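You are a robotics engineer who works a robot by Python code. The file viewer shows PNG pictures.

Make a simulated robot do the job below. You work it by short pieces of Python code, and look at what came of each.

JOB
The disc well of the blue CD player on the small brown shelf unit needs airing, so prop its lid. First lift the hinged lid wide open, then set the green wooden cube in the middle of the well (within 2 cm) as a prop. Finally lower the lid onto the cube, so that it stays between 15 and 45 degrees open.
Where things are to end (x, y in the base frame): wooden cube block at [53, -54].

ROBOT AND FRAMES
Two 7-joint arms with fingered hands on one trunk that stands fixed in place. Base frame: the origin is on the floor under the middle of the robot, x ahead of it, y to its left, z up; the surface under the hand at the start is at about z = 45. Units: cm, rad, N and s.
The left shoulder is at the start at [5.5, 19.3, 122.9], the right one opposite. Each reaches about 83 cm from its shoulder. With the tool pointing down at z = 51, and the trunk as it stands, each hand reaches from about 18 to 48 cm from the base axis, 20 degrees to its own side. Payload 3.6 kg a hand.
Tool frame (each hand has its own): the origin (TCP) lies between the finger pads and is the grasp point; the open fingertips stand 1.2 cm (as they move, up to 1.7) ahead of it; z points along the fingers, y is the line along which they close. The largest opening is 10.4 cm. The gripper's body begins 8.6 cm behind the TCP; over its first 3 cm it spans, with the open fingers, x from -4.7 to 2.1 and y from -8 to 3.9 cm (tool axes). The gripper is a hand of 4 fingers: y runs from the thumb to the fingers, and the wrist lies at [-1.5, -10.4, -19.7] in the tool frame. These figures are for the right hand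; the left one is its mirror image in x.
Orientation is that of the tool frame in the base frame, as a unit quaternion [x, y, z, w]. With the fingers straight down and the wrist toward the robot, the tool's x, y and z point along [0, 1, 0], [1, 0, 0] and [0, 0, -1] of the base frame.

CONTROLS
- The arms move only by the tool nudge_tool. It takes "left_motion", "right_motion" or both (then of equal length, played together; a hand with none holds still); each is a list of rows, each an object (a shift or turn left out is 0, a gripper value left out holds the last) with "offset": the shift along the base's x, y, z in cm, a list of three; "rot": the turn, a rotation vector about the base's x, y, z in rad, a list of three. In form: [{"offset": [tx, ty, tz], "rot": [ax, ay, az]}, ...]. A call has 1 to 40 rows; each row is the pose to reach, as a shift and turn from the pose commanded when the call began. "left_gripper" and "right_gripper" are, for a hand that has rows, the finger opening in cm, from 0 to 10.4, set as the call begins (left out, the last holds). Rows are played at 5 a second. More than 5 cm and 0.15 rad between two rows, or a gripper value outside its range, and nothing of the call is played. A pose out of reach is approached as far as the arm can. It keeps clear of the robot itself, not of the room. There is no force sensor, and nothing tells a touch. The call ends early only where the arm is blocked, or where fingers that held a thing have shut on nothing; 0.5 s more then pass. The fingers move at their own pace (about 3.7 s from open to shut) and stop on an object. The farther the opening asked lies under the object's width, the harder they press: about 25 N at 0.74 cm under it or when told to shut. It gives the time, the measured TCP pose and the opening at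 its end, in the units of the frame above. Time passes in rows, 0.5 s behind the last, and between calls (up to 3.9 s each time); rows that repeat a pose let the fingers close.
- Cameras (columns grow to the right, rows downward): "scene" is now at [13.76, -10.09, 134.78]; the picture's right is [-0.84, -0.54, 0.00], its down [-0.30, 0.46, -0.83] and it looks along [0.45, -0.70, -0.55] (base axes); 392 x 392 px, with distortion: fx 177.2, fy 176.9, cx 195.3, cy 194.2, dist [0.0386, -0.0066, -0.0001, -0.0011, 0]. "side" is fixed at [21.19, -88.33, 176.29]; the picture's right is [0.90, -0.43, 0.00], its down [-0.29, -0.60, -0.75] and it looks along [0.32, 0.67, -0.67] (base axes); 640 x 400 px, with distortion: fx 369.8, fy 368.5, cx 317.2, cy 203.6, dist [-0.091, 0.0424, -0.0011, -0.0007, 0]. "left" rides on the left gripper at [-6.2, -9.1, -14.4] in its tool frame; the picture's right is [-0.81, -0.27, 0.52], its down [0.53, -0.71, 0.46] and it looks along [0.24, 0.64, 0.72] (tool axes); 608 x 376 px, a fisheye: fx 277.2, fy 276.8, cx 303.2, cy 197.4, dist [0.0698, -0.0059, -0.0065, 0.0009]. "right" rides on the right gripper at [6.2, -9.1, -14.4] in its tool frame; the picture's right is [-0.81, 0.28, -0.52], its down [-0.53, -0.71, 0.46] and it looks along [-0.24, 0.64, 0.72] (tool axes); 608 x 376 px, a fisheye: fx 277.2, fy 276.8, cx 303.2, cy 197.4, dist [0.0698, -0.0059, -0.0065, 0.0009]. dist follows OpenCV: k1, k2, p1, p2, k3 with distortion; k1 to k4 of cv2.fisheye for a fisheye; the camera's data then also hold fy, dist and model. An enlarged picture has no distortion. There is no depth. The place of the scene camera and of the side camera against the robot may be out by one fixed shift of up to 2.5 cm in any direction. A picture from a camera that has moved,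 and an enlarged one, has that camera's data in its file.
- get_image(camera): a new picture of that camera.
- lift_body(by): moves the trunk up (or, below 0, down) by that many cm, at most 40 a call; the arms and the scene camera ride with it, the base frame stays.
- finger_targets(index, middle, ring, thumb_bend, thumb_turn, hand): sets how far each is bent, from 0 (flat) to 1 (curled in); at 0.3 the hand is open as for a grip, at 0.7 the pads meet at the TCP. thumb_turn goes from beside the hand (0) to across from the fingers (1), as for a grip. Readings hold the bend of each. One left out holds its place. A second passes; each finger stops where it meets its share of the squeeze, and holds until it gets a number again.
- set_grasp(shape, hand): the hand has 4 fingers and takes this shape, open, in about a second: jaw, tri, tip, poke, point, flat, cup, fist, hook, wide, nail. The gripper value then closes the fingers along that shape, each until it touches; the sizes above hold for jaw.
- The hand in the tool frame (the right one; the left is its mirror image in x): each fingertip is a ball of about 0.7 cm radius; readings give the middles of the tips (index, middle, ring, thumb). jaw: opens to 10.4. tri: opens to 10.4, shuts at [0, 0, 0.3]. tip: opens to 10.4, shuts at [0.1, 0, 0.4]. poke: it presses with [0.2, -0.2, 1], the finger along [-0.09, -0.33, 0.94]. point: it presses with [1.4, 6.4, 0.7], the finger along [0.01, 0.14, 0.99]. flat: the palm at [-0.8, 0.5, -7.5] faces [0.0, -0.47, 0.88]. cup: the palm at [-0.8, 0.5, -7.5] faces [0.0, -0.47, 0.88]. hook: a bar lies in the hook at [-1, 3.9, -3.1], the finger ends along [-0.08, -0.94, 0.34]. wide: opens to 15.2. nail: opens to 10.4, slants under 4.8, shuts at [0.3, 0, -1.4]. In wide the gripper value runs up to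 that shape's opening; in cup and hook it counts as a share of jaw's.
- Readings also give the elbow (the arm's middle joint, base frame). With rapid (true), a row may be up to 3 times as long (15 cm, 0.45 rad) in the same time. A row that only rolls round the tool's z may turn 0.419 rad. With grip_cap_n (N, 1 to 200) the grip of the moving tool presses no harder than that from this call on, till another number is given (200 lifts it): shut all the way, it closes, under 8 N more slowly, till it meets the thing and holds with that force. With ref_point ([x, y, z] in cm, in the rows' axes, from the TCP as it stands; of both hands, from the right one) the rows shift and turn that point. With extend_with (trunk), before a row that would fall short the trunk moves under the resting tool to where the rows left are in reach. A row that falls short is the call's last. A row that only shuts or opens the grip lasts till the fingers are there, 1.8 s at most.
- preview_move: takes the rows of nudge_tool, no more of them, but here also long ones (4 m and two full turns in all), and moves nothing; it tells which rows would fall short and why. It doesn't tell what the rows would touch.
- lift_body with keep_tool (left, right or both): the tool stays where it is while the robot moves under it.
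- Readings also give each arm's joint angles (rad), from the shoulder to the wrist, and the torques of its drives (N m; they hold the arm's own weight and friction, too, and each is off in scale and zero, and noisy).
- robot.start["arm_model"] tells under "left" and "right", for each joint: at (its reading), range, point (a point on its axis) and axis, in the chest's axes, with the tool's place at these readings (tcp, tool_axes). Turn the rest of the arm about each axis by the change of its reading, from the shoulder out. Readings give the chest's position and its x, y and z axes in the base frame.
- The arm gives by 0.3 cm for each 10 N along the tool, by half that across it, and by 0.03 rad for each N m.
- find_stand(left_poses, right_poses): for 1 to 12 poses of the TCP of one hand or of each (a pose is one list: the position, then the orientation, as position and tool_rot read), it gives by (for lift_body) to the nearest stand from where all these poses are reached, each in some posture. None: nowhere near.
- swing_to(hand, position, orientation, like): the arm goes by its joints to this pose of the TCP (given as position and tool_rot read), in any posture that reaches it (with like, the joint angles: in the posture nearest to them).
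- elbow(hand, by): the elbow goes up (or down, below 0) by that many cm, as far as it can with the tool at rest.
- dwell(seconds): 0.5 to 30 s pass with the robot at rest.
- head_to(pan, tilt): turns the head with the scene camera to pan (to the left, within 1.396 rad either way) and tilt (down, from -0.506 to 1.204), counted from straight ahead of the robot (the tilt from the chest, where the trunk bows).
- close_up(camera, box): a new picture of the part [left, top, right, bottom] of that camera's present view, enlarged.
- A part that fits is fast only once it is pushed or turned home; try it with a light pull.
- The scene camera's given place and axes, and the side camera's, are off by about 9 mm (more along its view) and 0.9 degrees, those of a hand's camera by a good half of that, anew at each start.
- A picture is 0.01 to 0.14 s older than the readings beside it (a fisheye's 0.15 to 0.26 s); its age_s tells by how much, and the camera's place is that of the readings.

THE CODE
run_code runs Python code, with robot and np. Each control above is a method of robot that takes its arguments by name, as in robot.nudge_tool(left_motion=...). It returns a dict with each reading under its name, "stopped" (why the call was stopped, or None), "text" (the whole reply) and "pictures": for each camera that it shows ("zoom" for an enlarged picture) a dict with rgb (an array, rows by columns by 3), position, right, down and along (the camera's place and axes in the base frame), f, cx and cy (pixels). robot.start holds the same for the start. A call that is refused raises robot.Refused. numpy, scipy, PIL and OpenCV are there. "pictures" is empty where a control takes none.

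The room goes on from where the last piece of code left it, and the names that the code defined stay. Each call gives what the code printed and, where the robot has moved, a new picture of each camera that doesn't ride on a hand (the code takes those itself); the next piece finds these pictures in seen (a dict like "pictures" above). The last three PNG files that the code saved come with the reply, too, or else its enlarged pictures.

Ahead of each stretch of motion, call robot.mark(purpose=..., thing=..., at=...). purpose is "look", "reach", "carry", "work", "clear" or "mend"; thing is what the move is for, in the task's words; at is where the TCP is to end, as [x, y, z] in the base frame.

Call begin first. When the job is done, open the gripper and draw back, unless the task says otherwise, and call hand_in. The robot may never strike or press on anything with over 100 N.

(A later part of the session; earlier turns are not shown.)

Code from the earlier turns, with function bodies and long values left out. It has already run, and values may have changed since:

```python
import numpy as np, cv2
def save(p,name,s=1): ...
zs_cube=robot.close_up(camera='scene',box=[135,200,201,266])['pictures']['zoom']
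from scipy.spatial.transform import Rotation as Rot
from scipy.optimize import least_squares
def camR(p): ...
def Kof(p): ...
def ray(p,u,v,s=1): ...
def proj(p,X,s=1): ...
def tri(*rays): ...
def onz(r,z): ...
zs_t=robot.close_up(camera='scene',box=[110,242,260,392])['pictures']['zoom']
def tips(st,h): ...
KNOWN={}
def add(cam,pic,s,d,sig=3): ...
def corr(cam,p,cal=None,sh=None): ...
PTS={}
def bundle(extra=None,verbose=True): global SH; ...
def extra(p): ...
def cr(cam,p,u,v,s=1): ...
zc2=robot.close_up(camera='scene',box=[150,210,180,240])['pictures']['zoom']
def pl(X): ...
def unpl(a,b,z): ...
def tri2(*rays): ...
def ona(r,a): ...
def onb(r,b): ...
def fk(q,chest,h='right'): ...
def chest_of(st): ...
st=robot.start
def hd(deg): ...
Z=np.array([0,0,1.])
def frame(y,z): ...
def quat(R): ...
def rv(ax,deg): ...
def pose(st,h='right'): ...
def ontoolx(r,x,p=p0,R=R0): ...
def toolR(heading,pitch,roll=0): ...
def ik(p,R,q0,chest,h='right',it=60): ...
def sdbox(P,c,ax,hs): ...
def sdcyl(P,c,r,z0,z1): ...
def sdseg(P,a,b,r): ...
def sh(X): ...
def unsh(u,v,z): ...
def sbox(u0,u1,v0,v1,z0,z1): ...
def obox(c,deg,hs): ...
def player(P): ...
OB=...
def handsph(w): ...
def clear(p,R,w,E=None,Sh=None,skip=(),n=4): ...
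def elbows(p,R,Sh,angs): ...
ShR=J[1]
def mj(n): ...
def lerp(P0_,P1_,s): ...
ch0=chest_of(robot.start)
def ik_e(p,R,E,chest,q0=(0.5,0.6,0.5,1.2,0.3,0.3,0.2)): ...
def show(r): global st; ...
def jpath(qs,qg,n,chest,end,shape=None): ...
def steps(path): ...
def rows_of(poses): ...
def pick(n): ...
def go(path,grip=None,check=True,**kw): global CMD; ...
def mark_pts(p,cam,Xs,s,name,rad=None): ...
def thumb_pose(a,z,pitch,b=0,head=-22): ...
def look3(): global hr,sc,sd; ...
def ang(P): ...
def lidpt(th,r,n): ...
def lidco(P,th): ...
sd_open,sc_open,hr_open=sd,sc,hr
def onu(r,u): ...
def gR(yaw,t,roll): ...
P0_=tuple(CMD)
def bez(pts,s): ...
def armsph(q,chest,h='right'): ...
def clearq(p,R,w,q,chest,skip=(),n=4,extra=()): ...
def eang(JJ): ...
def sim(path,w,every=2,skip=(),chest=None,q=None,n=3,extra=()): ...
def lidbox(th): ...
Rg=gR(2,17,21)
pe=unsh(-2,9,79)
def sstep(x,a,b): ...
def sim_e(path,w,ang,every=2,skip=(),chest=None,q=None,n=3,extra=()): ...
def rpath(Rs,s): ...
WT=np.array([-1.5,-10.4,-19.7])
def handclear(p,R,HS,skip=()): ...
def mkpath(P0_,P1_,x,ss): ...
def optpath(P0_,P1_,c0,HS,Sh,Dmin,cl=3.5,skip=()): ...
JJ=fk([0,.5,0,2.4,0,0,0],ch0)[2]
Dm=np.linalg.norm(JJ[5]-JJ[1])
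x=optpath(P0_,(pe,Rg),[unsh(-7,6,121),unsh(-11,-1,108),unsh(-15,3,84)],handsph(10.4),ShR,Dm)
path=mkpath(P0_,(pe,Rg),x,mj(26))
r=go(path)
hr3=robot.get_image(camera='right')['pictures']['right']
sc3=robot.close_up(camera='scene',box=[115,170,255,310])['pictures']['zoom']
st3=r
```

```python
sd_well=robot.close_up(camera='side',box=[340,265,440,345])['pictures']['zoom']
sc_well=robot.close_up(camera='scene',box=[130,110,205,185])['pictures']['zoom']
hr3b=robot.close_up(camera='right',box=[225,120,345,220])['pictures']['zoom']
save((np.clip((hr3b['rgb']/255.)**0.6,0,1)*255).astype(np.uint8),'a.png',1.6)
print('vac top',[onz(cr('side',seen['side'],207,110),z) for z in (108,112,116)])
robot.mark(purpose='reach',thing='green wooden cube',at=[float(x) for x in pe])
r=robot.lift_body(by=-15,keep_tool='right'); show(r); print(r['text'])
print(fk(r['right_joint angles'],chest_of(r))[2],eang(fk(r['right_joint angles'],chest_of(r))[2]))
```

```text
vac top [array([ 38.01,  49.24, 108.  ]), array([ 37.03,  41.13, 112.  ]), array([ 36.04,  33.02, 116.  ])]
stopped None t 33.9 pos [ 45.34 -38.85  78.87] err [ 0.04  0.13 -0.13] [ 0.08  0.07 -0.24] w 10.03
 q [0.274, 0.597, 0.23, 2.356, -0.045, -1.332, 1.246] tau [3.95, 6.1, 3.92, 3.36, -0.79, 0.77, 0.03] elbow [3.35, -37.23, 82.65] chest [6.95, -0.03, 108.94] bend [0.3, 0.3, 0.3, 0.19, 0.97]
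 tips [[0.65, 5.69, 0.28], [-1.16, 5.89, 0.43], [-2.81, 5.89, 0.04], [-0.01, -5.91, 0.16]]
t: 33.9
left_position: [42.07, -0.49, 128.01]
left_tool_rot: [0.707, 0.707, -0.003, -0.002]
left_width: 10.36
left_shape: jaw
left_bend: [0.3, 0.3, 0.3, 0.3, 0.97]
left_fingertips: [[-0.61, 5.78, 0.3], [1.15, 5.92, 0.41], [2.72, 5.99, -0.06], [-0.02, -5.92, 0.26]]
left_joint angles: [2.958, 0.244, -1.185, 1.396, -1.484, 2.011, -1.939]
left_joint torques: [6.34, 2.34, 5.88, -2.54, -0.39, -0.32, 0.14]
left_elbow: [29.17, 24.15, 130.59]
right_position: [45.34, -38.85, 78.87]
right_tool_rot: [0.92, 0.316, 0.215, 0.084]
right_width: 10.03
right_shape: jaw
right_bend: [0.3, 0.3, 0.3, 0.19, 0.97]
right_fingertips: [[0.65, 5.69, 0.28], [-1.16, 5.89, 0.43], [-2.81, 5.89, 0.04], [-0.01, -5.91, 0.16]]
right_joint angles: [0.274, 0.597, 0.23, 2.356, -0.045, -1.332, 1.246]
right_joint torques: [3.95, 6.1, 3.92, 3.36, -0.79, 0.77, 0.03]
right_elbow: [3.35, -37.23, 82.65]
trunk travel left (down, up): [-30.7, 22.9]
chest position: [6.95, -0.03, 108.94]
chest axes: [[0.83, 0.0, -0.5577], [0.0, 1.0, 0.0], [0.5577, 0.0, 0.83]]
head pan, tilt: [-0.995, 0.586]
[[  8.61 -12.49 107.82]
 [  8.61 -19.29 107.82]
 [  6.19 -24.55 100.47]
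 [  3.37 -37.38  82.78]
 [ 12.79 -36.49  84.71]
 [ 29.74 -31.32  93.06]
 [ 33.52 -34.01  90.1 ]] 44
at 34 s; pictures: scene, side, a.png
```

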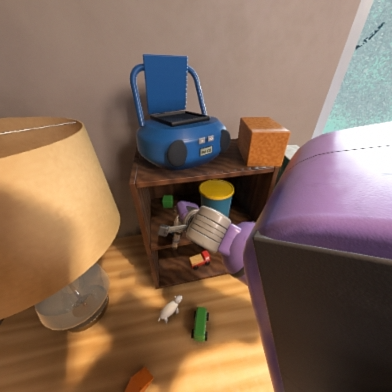

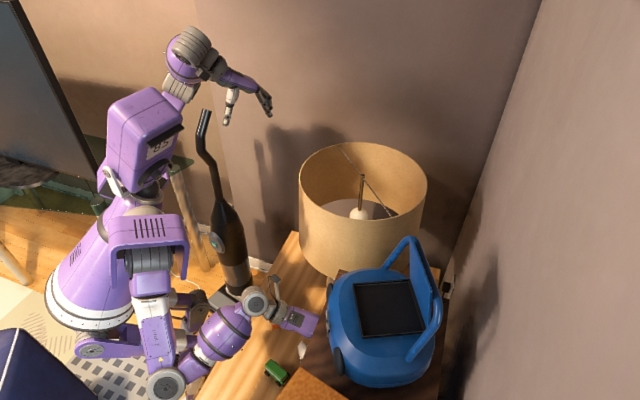

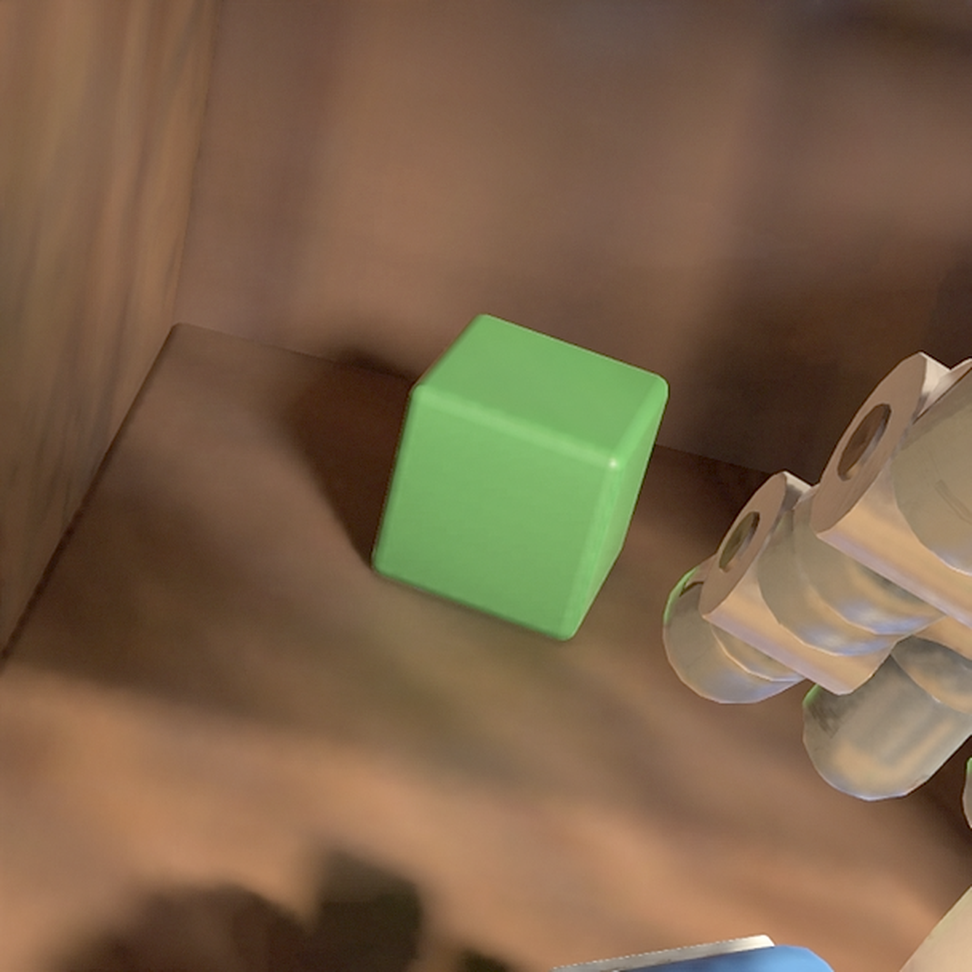

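```python
st4=st
def gam(p,g=0.65): return (np.clip((p['rgb']/255.)**g,0,1)*255).astype(np.uint8)
sc4a=robot.close_up(camera='scene',box=[145,180,190,225])['pictures']['zoom']; save(gam(sc4a),'a.png',2.5)
sc4b=robot.close_up(camera='scene',box=[125,150,275,300])['pictures']['zoom']; save(gam(sc4b,.8),'b.png',3)
hr4=robot.close_up(camera='right',box=[150,0,450,376])['pictures']['zoom']; save(gam(hr4,.7),'c.png',2)
print(proj(corr('scene',sc4b),tips(st4,'right'),3))
```

```text
[[381.23 489.57]
 [421.97 494.71]
 [461.9  496.45]
 [384.82 755.9 ]]
at 34 s; pictures: a.png, b.png, c.png
```

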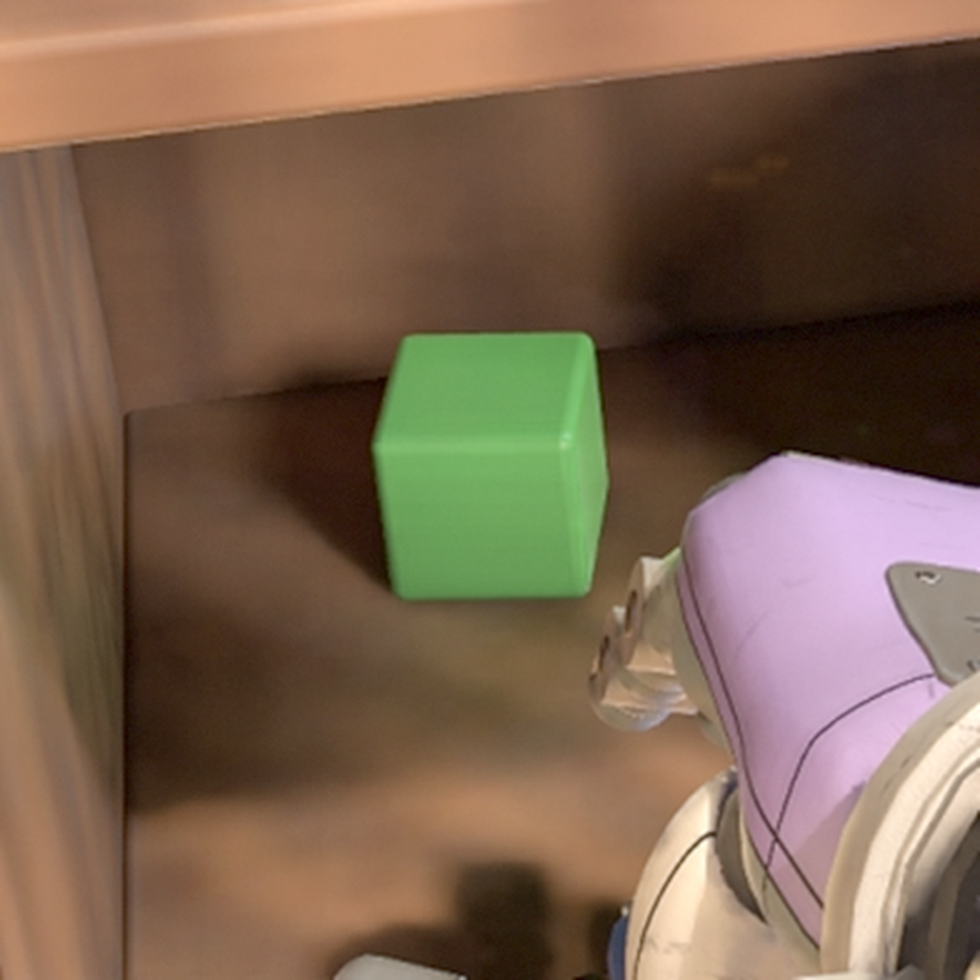

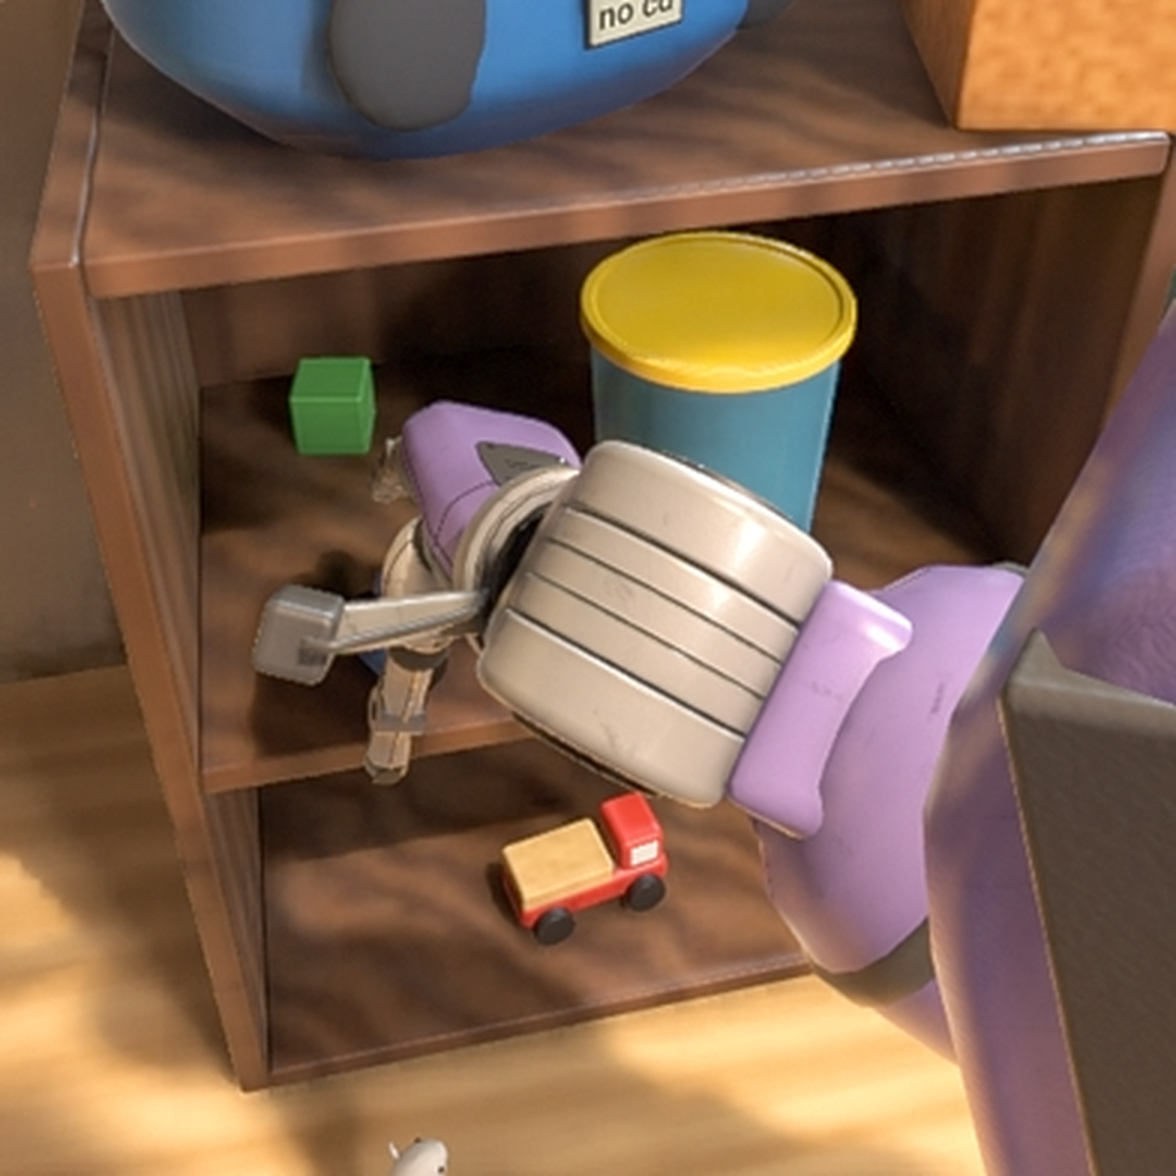

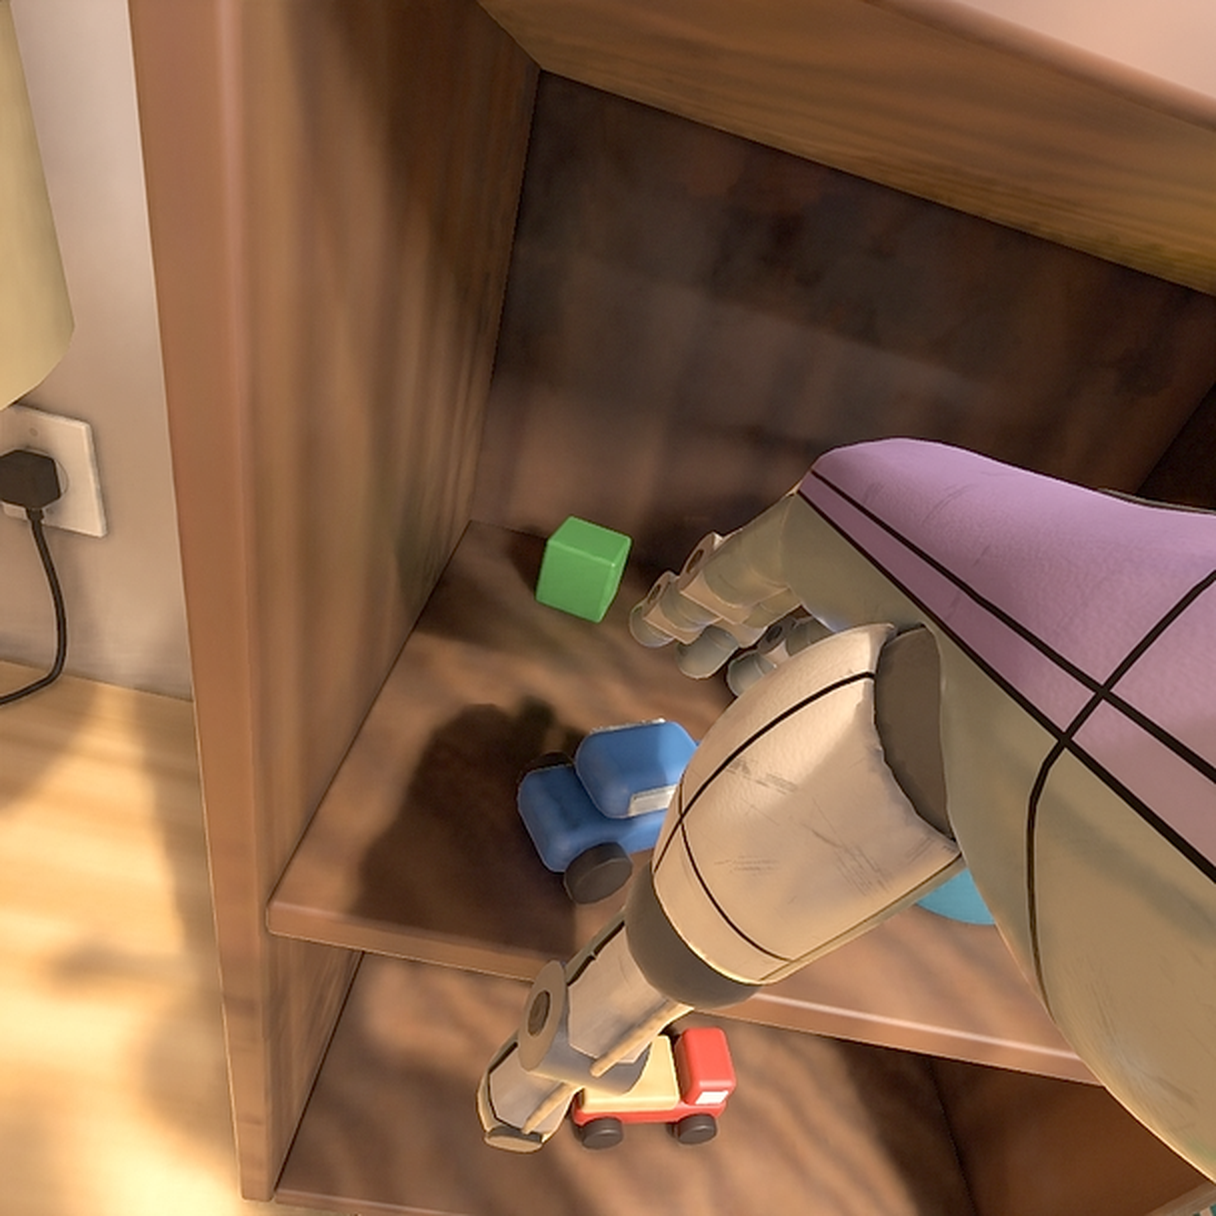

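```python
t4=tips(st4,'right'); t3=tips(st3,'right')
KNOWN['t4_0']=t4[0];KNOWN['t4_3']=t4[3];KNOWN['t3_3']=t3[3];KNOWN['t3_0']=t3[0];KNOWN['t3_1']=t3[1]
add('scene',sc4a,2.5,{'cTFL':(378,444),'cTFR':(566,441),'cTBL':(408,337),'cTBR':(589,335),'cBFL':(397,596),'cBFR':(587,594),'shMBL':(126,413)},4)
add('scene',sc4a,2.5,{'t4_0':(638,688)},8)
add('scene',sc4b,3,{'t4_3':(387,758),'shTFL':(30,265),'shBFL':(243,1092),'shMFL':(202,773),'trW1':(556,927),'trW2':(647,893)},3)
add('scene',sc3,2.5,{'t3_3':(371,708)},3)
add('scene',zs_t,2.5,{'trW1':(514,290),'trW2':(583,263)},3)
add('scene',zc2,2,{'cTFL':(245,362),'cTFR':(442,361),'cBFL':(265,511),'cBFR':(467,508)},4)
add('right',hr3b,1.6,{'cTFL':(417,391),'cTFR':(614,462),'cTBL':(484,318),'cTBR':(664,381),'cBFL':(376,567),'cBFR':(569,637),'shMBL':(177,323)},4)
add('right',hr3b,1.6,{'t3_0':(730,636),'t3_1':(872,731)},12)
add('right',hr4,2,{'shMFL':(269,905),'carW1':(601,877),'trW1':(602,1133),'trW2':(697,1130),'shBFL':(243,1198)},3)
def extra2(p):
    return extra(p)[:-1]+[(p['shMBL'][2]-p['shMFL'][2])/.15,(p['cBFL'][2]-p['shMBL'][2]-.08)/.08,(p['cBFR'][2]-p['shMBL'][2]-.08)/.08]+[(p[n][2]-p['cTFL'][2])/.05 for n in ('cTFR','cTBL','cTBR')]
bundle(extra2,False)
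for n in ['cTFL','cTFR','cTBL','cTBR','cBFL','cBFR','shMBL','shMFL','shMFR','shTFL','shBFL','carW1']: print(n,PTS[n],sh(PTS[n]))
print('lid',[pl(PTS[n]) for n in ['lidFL','lidFR','lidBR']])
ctop=np.mean([PTS[n] for n in ['cTFL','cTFR','cTBL','cTBR']],0); d=PTS['cTFR']-PTS['cTFL']+PTS['cTBR']-PTS['cTBL']+PTS['cBFR']-PTS['cBFL']; print(sh(ctop),np.degrees(np.arctan2(d[1],d[0]))+90,np.linalg.norm(d)/3)
# tub lid circle fit
rs=[cr('scene',sc4b,u,v,3) for u,v in [(581,305),(715,230),(857,310),(720,380),(620,252),(820,258),(625,355),(820,357)]]+[cr('scene',sc3,u,v,2.5) for u,v in [(526,345),(628,408),(735,340),(560,388),(700,387)]]
s=least_squares(lambda x:[np.linalg.norm(sh(onz(r_,x[2]))[:2]-x[:2])-x[3] for r_ in rs],[10,25,81,6]); print('tub',s.x,s.fun)
print('car roof',sh(tri(cr('right',hr4,592,738,2),cr('scene',zs_cube,500,695,2.5))[0]))
print('top under',onu(cr('scene',sc4b,400,265,3),0),onu(cr('right',hr4,540,68,2),sh(PTS['shMBL'])[0]))
```

```text
scene [ 0.22  0.46 -0.13] [-0.22 -0.57  0.65]
side [ 0.31 -0.2   0.03] [ 0.15 -0.56 -0.24]
left [-0.31 -0.1   0.05] [-0.01  0.26 -0.05]
right [ 0.33 -0.37  1.52] [-0.37 -0.28  0.18]
SH [ 0.02  0.66 -1.09] cost 47.48962799727324
res scene tr0 [  5.17 -41.85]
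res scene tr1 [  6.05 -32.25]
res scene tr2 [  7.16 -35.43]
res left shMFL [ 2.78 -6.65]
res right lidBR [ 9.59 -0.9 ]
res right tr3 [ 11.12 -15.25]
res scene t4_0 [-19.16   8.71]
cTFL [ 63.68 -52.68  73.57] [20.68  5.7  73.57]
cTFR [ 60.59 -54.68  73.57] [19.92  9.29 73.57]
cTBL [ 65.72 -55.89  73.57] [24.4   6.52 73.57]
cTBR [ 62.67 -57.9   73.57] [23.66 10.1  73.57]
cBFL [ 63.52 -52.46  70.02] [20.42  5.65 70.02]
cBFR [ 60.34 -54.55  70.02] [19.65  9.38 70.02]
shMBL [ 72.88 -54.29  69.92] [28.33  0.33 69.92]
shMFL [ 52.47 -33.88  69.86] [-0.54  0.32 69.86]
shMFR [ 24.95 -61.34  69.83] [-0.58 39.2  69.83]
shTFL [ 53.62 -32.71  95.01] [-0.54 -1.31 95.01]
shBFL [ 53.62 -32.78  44.99] [-0.5  -1.26 44.99]
carW1 [ 47.04 -42.53  71.47] [ 1.74 10.28 71.47]
lid [array([ -7.09,   6.69, 108.11]), array([ -7.07,  -6.61, 108.1 ]), array([  6.88,  -6.62, 108.07])]
[22.16  7.9  73.57] -56.76792149573268 3.713201846334396
tub [ 8.81 25.35 84.36  6.22] [-0.03  0.18 -0.04  0.19 -0.16  0.04  0.02 -0.08 -0.05  0.11  0.   -0.   -0.18]
car roof [ 4.72  8.97 74.77]
top under [ 0.   10.56 93.14] [28.33  0.11 93.3 ]
at 34 s; pictures: none, as the robot has not moved
```

```python
def ring(c,ax,r,n=20):
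    ax=ax/np.linalg.norm(ax); e1=np.cross(ax,[.3,.5,.8]); e1/=np.linalg.norm(e1); e2=np.cross(ax,e1); a=np.arange(n)*2*np.pi/n
    return c+r*(np.outer(np.cos(a),e1)+np.outer(np.sin(a),e2))
FORE=((5,3.6),(6.5,4.9),(8,5.8),(10,6.3),(12,6.3),(14,5.7),(16,4.7),(18,4.0),(20,4.6),(24,4.8))
def armpts(q,chest,p=None,R=None):
    pp,RR,JJ,AX=fk(q,chest); p=pp if p is None else p; R=RR if R is None else R
    W=p+R@WT; out={}
    out['wrist']=np.vstack([ring(W+AX[5]*s,AX[5],r) for s,r in ((-3.7,2.3),(-3.4,3.4),(-2.7,3.95),(0,3.95),(2.7,3.95),(3.4,3.4),(3.7,2.3))])
    out['fore']=np.vstack([ring(W-AX[4]*s,AX[4],r,24) for s,r in FORE])
    out['flange']=np.vstack([ring(W+AX[6]*s,AX[6],r) for s,r in ((4.6,4.0),(6.2,3.6),(7.2,3.6),(8.3,3.1))])
    cR=R@np.array([[-0.81,0.28,-0.52],[-0.53,-0.71,0.46],[-0.24,0.64,0.72]]).T
    out['cam']=p+R@[6.2,-9.1,-14.4]+np.array([[a,b,c] for a in (-1.2,1.2) for b in (-1.2,1.2) for c in (-2.3,.2)])@cR.T
    return out
def overlay(pic,cam,s,name,stt):
    P=armpts(stt['right_joint angles'],chest_of(stt),*pose(stt)); mark_pts(pic,cam,np.vstack(list(P.values())),s,name)
overlay(sc4b,'scene',2.5,'a.png',st4)
sd4=robot.close_up(camera='side',box=[150,270,340,400])['pictures']['zoom']; overlay(sd4,'side',2,'b.png',st4)
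overlay(sc_open,'scene',2.5,'c.png',{'right_joint angles':[0.602, 0.653, 0.515, 1.775, 0.374, -0.201, 0.157],'chest position':robot.start['chest position'],'chest axes':robot.start['chest axes'],'right_position':[55.38,-55.35,123.06],'right_tool_rot':quat(P0_[1])})
```

```text
at 34 s; pictures: a.png, b.png, c.png
```

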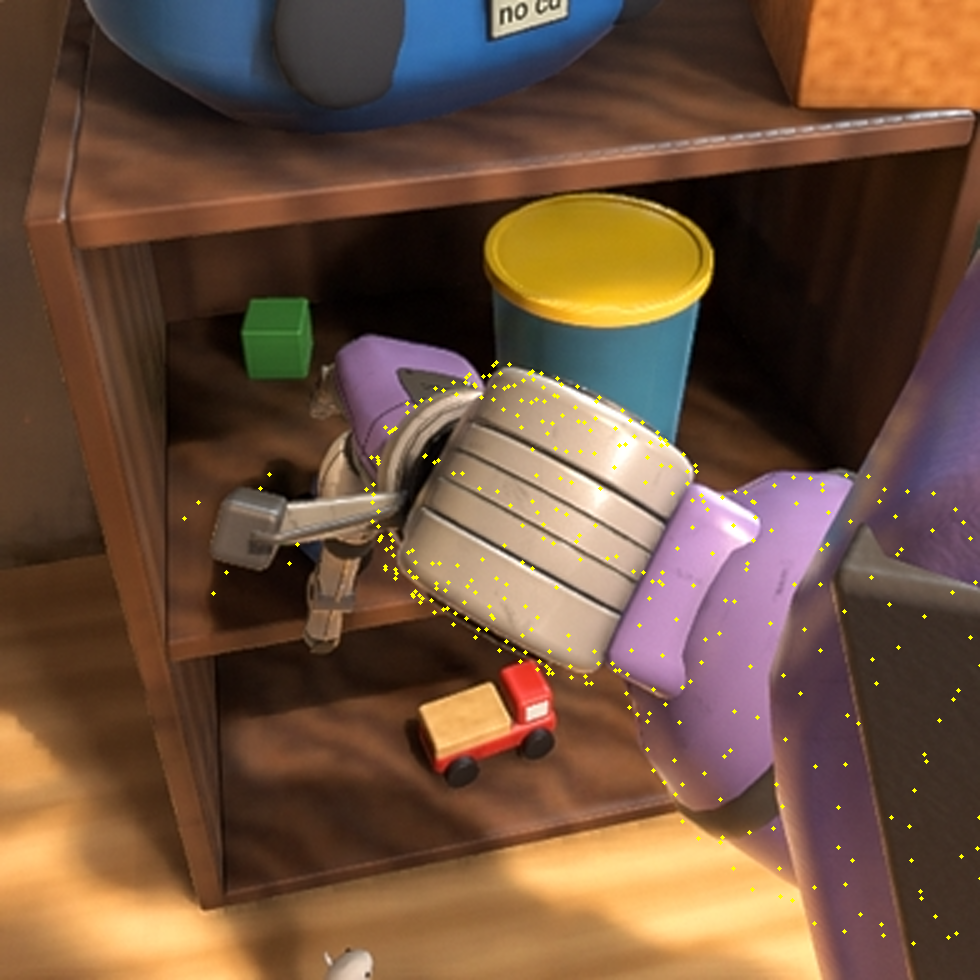

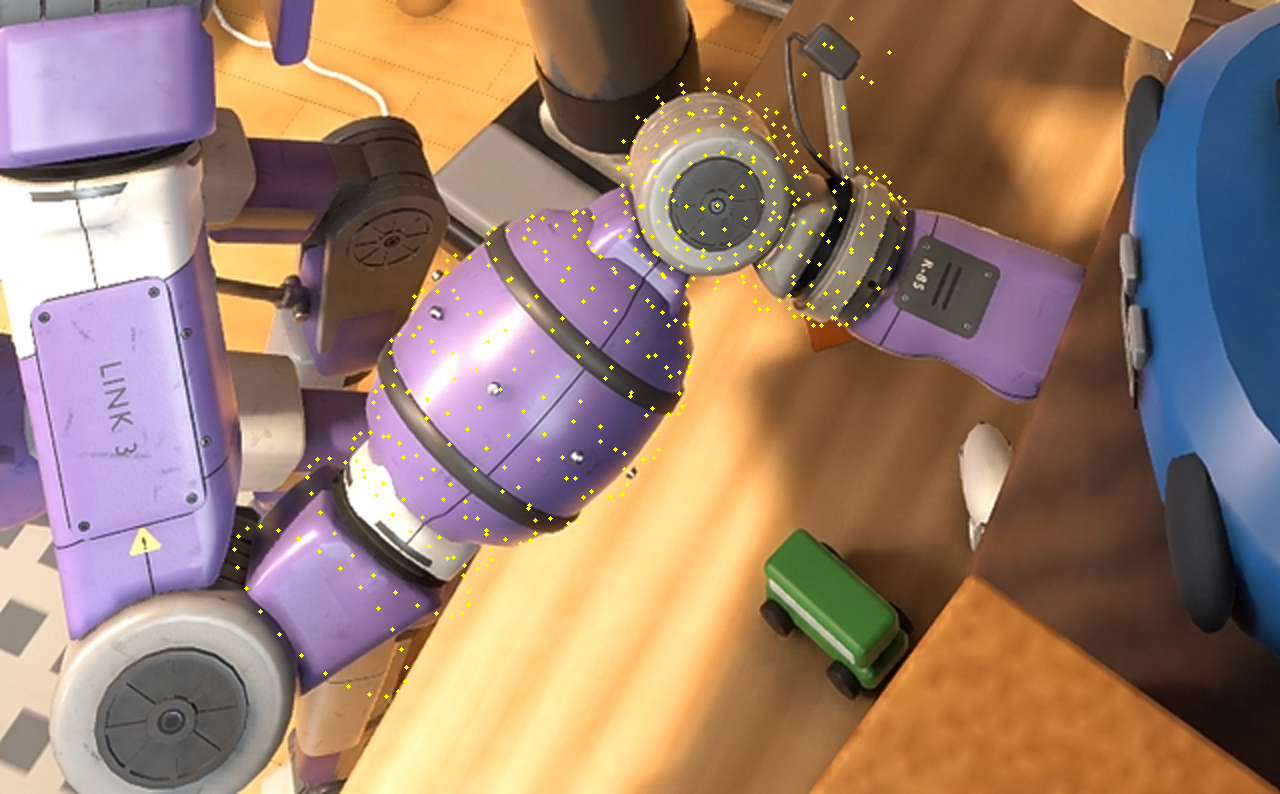

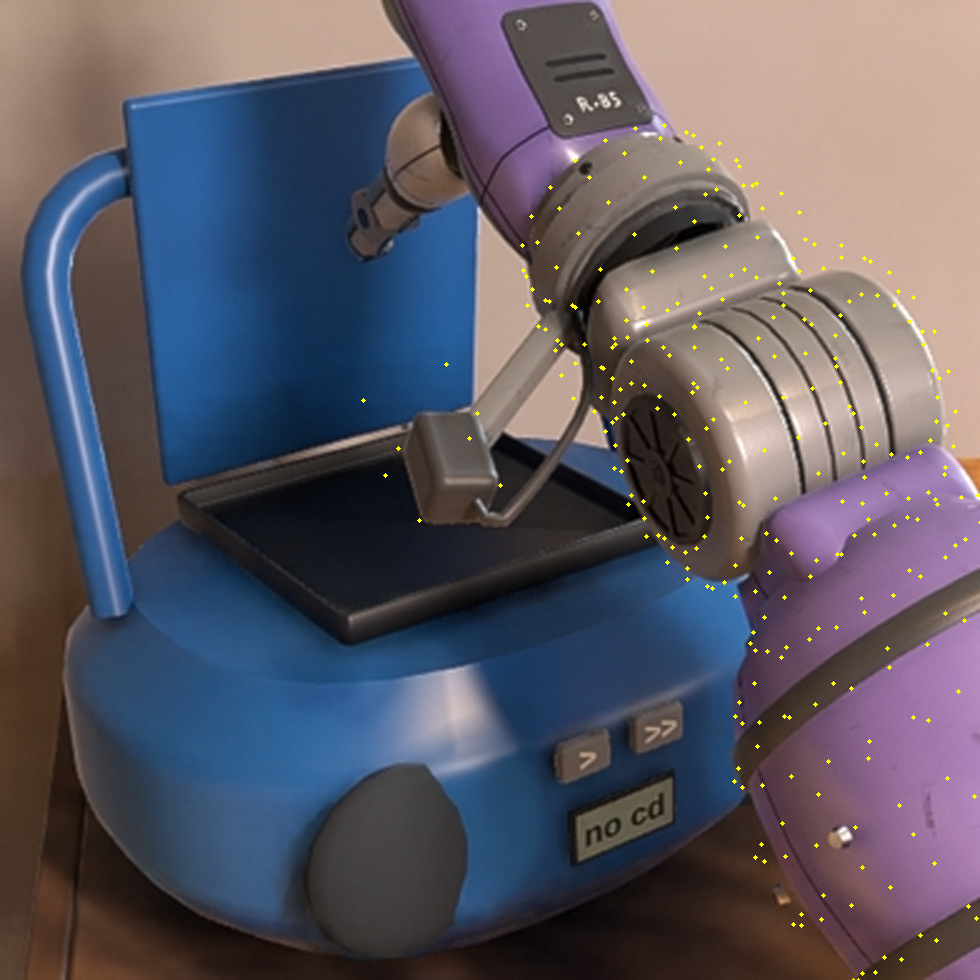

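```python
ZB=69.9
OB.update({'top':sbox(-.6,30,-1.3,41,93.1,95),'mid':sbox(-.6,30,0,40,68,ZB),'wl':sbox(-.6,30,-1.4,.3,45,95),'wr':sbox(-.6,30,39.2,41,45,95),'back':sbox(28.3,40,-50,90,45,95),'wall':sbox(29.6,40,-50,90,45,200),
 'tub':lambda P: np.minimum(sdcyl(P,unsh(8.8,25.35,0),6.3,83,84.5),sdcyl(P,unsh(8.8,25.35,0),5.9,69,84)),
 'car':lambda P: np.minimum(obox(unsh(4.9,11.6,71.6),-45-58,[4.7,2.4,1.7])(P),obox(unsh(4.7,11.3,72.5),-45-58,[2.5,1.9,2.5])(P))})
CUBE=unsh(22.1,7.9,ZB+1.9); CH=-56.8
OB['cube']=obox(CUBE,CH,[1.93]*3)
def handsph(w):
    S=[]; t=w/2+0.7; k=(10.4-w)/10.4
    def chain(n,pts,r):
        for a,b in zip(pts[:-1],pts[1:]):
            for s in (0,.33,.67,1): S.append((n,np.array(a)*(1-s)+np.array(b)*s,r))
    for n,xb,xt,e in (('index',0.9,.6,-.3),('middle',-1.3,-1.1,1.0),('ring',-3.5,-2.8,0)):
        zt=0.35+1.8*k*(1-k)-(0.4 if n=='ring' else 0)
        chain(n,[(xb,2.8,-8.6),((xb+xt)/2,5.2-1.6*k+e,-4.5+.6*k),(xt,5.9-3.5*k+e*.7,-1.8+.6*k),(xt,t,zt)],.8)
    chain('thumb',[(0,-4.26+.6*k,-5.2),(0,-5.2+2.9*k,-2+.3*k),(0,-t,.25+1.8*k*(1-k))],.8)
    chain('thenar',[(0,-3,-9),(0,-4.0,-6)],1.5)
    for x in (-3.2,-1.2,.9): chain('palm',[(x,1.8,-9),(x,-1.5,-10.5),(x,-4.3,-11.3)],1.6)
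    S.append(('flange',np.array([-1.5,-5.9,-13.7]),3.6)); S.append(('flange',np.array([-1.5,-7.4,-15.7]),3.7)); S.append(('wrist',np.array([-1.5,-10.4,-19.7]),4.0)); S.append(('cam',np.array([6.7,-10.5,-16.0]),1.6))
    return [s[0] for s in S],np.array([s[1] for s in S]),np.array([s[2] for s in S])
def body(p,R,HS,q,chest):
    N,C,r=HS; C=p+C@R.T; N=list(N); ex,JJ=armsph(q,chest); ex=[e for e in ex if e[0]!='fore']
    P=armpts(q,chest,p,R)
    N+=[e[0] for e in ex]+['wrist']*len(P['wrist'])+['fore']*len(P['fore']); C=np.vstack([C,[e[1] for e in ex],P['wrist'],P['fore']]); r=np.r_[r,[e[2] for e in ex],np.zeros(len(P['wrist'])+len(P['fore']))]
    return N,C,r
def clearq(p,R,w,q,chest,skip=(),n=4,extra=()):
    HS=handsph(w) if np.isscalar(w) else w
    N,C,r=body(p,R,HS,q,chest); out=[]
    for k,fn in OB.items():
        if k in skip: continue
        d=fn(C)-r; i=d.argmin(); out.append((round(float(d[i]),1),k,N[i]))
    return sorted(out)[:n]
ch1=chest_of(st4)
def chest_at(dz): return ch1[0]+[dz*.2,0,-dz],rv([0,1,0],dz*.75)@ch1[1]
f=hd(CH); l=np.cross(Z,f)
res=[]
for dz in (0,5,9):
  chh=chest_at(dz); Sh=fk(np.zeros(7),chh)[2][1]
  for yaw in (-5,0,6):
    for t in (16,20,24):
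      for roll in (12,16,20,24):
        R=gR(yaw,t,roll); p=CUBE-R@[-.1,0,.75]
        cs=[clearq(p,R,5.4,ik_e(p,R,E,chh,(1,.6,.2,1.3,.2,-1,.8)),chh,skip=('mid','cube','back'),n=3) for E in elbows(p,R,Sh,(20,42))]
        res.append((cs[1][0][0],dz,yaw,t,roll,cs[1],cs[0]))
for dz in (0,5,9):
    for r_ in sorted([x for x in res if x[1]==dz],reverse=True)[:7]: print(r_)
```

```text
(2.1, 0, 6, 24, 16, [(2.1, 'tub', 'wrist'), (2.4, 'wl', 'cam'), (3.2, 'top', 'wrist')], [(2.4, 'wl', 'cam'), (2.5, 'tub', 'wrist'), (3.2, 'wall', 'middle')])
(2.0, 0, 0, 20, 20, [(2.0, 'tub', 'fore'), (2.1, 'wl', 'cam'), (2.5, 'top', 'fore')], [(2.1, 'wl', 'cam'), (2.6, 'top', 'wrist'), (2.7, 'tub', 'wrist')])
(1.9, 0, 0, 24, 20, [(1.9, 'wl', 'cam'), (2.7, 'tub', 'wrist'), (3.3, 'car', 'flange')], [(1.9, 'wl', 'cam'), (3.1, 'tub', 'wrist'), (3.3, 'car', 'flange')])
(1.9, 0, -5, 20, 24, [(1.9, 'wl', 'cam'), (2.5, 'tub', 'fore'), (3.1, 'top', 'wrist')], [(1.9, 'wl', 'cam'), (3.0, 'tub', 'wrist'), (3.1, 'top', 'wrist')])
(1.7, 0, -5, 24, 24, [(1.7, 'wl', 'cam'), (2.8, 'car', 'flange'), (3.2, 'tub', 'wrist')], [(1.7, 'wl', 'cam'), (2.8, 'car', 'flange'), (3.4, 'tub', 'wrist')])
(1.7, 0, -5, 16, 24, [(1.7, 'tub', 'fore'), (1.9, 'top', 'fore'), (2.2, 'wl', 'cam')], [(2.1, 'top', 'wrist'), (2.2, 'wl', 'cam'), (2.5, 'tub', 'wrist')])
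(1.5, 0, 6, 20, 16, [(1.5, 'tub', 'fore'), (1.9, 'top', 'fore'), (2.5, 'wl', 'cam')], [(2.2, 'top', 'wrist'), (2.2, 'tub', 'wrist'), (2.5, 'wl', 'cam')])
(1.9, 5, 0, 24, 20, [(1.9, 'wl', 'cam'), (2.3, 'tub', 'fore'), (3.3, 'car', 'flange')], [(1.9, 'wl', 'cam'), (3.1, 'tub', 'wrist'), (3.3, 'car', 'flange')])
(1.9, 5, -5, 20, 24, [(1.9, 'tub', 'fore'), (1.9, 'wl', 'cam'), (3.1, 'top', 'wrist')], [(1.9, 'wl', 'cam'), (3.1, 'tub', 'wrist'), (3.2, 'top', 'wrist')])
(1.7, 5, 6, 24, 16, [(1.7, 'tub', 'fore'), (2.4, 'wl', 'cam'), (3.2, 'top', 'wrist')], [(2.4, 'wl', 'cam'), (2.6, 'tub', 'wrist'), (3.2, 'wall', 'middle')])
(1.7, 5, -5, 24, 24, [(1.7, 'wl', 'cam'), (2.7, 'tub', 'fore'), (2.8, 'car', 'flange')], [(1.7, 'wl', 'cam'), (2.8, 'car', 'flange'), (3.5, 'tub', 'wrist')])
(1.6, 5, 0, 24, 24, [(1.6, 'tub', 'wrist'), (2.9, 'car', 'flange'), (3.1, 'wl', 'cam')], [(2.1, 'tub', 'wrist'), (2.9, 'car', 'flange'), (3.1, 'wl', 'cam')])
(1.4, 5, 0, 20, 20, [(1.4, 'tub', 'fore'), (2.1, 'wl', 'cam'), (2.5, 'top', 'wrist')], [(2.1, 'wl', 'cam'), (2.7, 'top', 'wrist'), (2.8, 'tub', 'wrist')])
(1.2, 5, 6, 20, 12, [(1.2, 'tub', 'fore'), (1.2, 'wl', 'cam'), (1.6, 'top', 'wrist')], [(1.2, 'wl', 'cam'), (1.7, 'top', 'wrist'), (2.9, 'wall', 'middle')])
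(1.9, 9, 0, 24, 20, [(1.9, 'tub', 'fore'), (1.9, 'wl', 'cam'), (3.3, 'car', 'flange')], [(1.9, 'wl', 'cam'), (3.2, 'tub', 'wrist'), (3.3, 'car', 'flange')])
(1.7, 9, -5, 24, 24, [(1.7, 'wl', 'cam'), (2.4, 'tub', 'fore'), (2.8, 'car', 'flange')], [(1.7, 'wl', 'cam'), (2.8, 'car', 'flange'), (3.6, 'tub', 'flange')])
(1.6, 9, 0, 24, 24, [(1.6, 'tub', 'wrist'), (2.9, 'car', 'flange'), (3.1, 'wl', 'cam')], [(2.1, 'tub', 'wrist'), (2.9, 'car', 'flange'), (3.1, 'wl', 'cam')])
(1.6, 9, -5, 20, 24, [(1.6, 'tub', 'fore'), (1.9, 'wl', 'cam'), (3.1, 'top', 'wrist')], [(1.9, 'wl', 'cam'), (3.1, 'tub', 'wrist'), (3.2, 'top', 'wrist')])
(1.4, 9, 6, 24, 16, [(1.4, 'tub', 'fore'), (2.4, 'wl', 'cam'), (3.2, 'top', 'wrist')], [(2.4, 'wl', 'cam'), (2.6, 'tub', 'wrist'), (3.2, 'wall', 'middle')])
(1.1, 9, 6, 24, 12, [(1.1, 'wl', 'cam'), (1.7, 'tub', 'fore'), (2.8, 'top', 'wrist')], [(1.1, 'wl', 'cam'), (2.9, 'top', 'wrist'), (3.2, 'wall', 'middle')])
(1.0, 9, 0, 20, 20, [(1.0, 'tub', 'fore'), (2.1, 'wl', 'cam'), (2.5, 'top', 'wrist')], [(2.1, 'wl', 'cam'), (2.7, 'top', 'wrist'), (2.8, 'tub', 'wrist')])
at 34 s; pictures: none, as the robot has not moved
```

```python
robot.mark(purpose='reach',thing='green wooden cube',at=[float(x) for x in CUBE])
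r=robot.set_grasp(shape='tri',hand='right'); show(r)
hr5=robot.get_image(camera='right')['pictures']['right']; save(gam(hr5,.75),'a.png',2)
```

```text
stopped None t 34.8 pos [ 45.33 -38.84  78.84] err [ 0.03  0.14 -0.16] [ 0.08  0.07 -0.24] w 9.68
 q [0.274, 0.595, 0.23, 2.356, -0.047, -1.332, 1.246] tau [4.25, 6.82, 3.83, 3.21, -0.73, 0.67, 0.0] elbow [3.35, -37.23, 82.65] chest [6.95, -0.03, 108.94] bend [0.31, 0.3, 0.93, 0.34, 0.98]
 tips [[0.79, 5.8, 0.29], [-0.95, 5.97, 0.39], [-2.58, -0.77, -5.17], [0.12, -5.87, 0.25]]
at 35 s; pictures: scene, side, a.png
```

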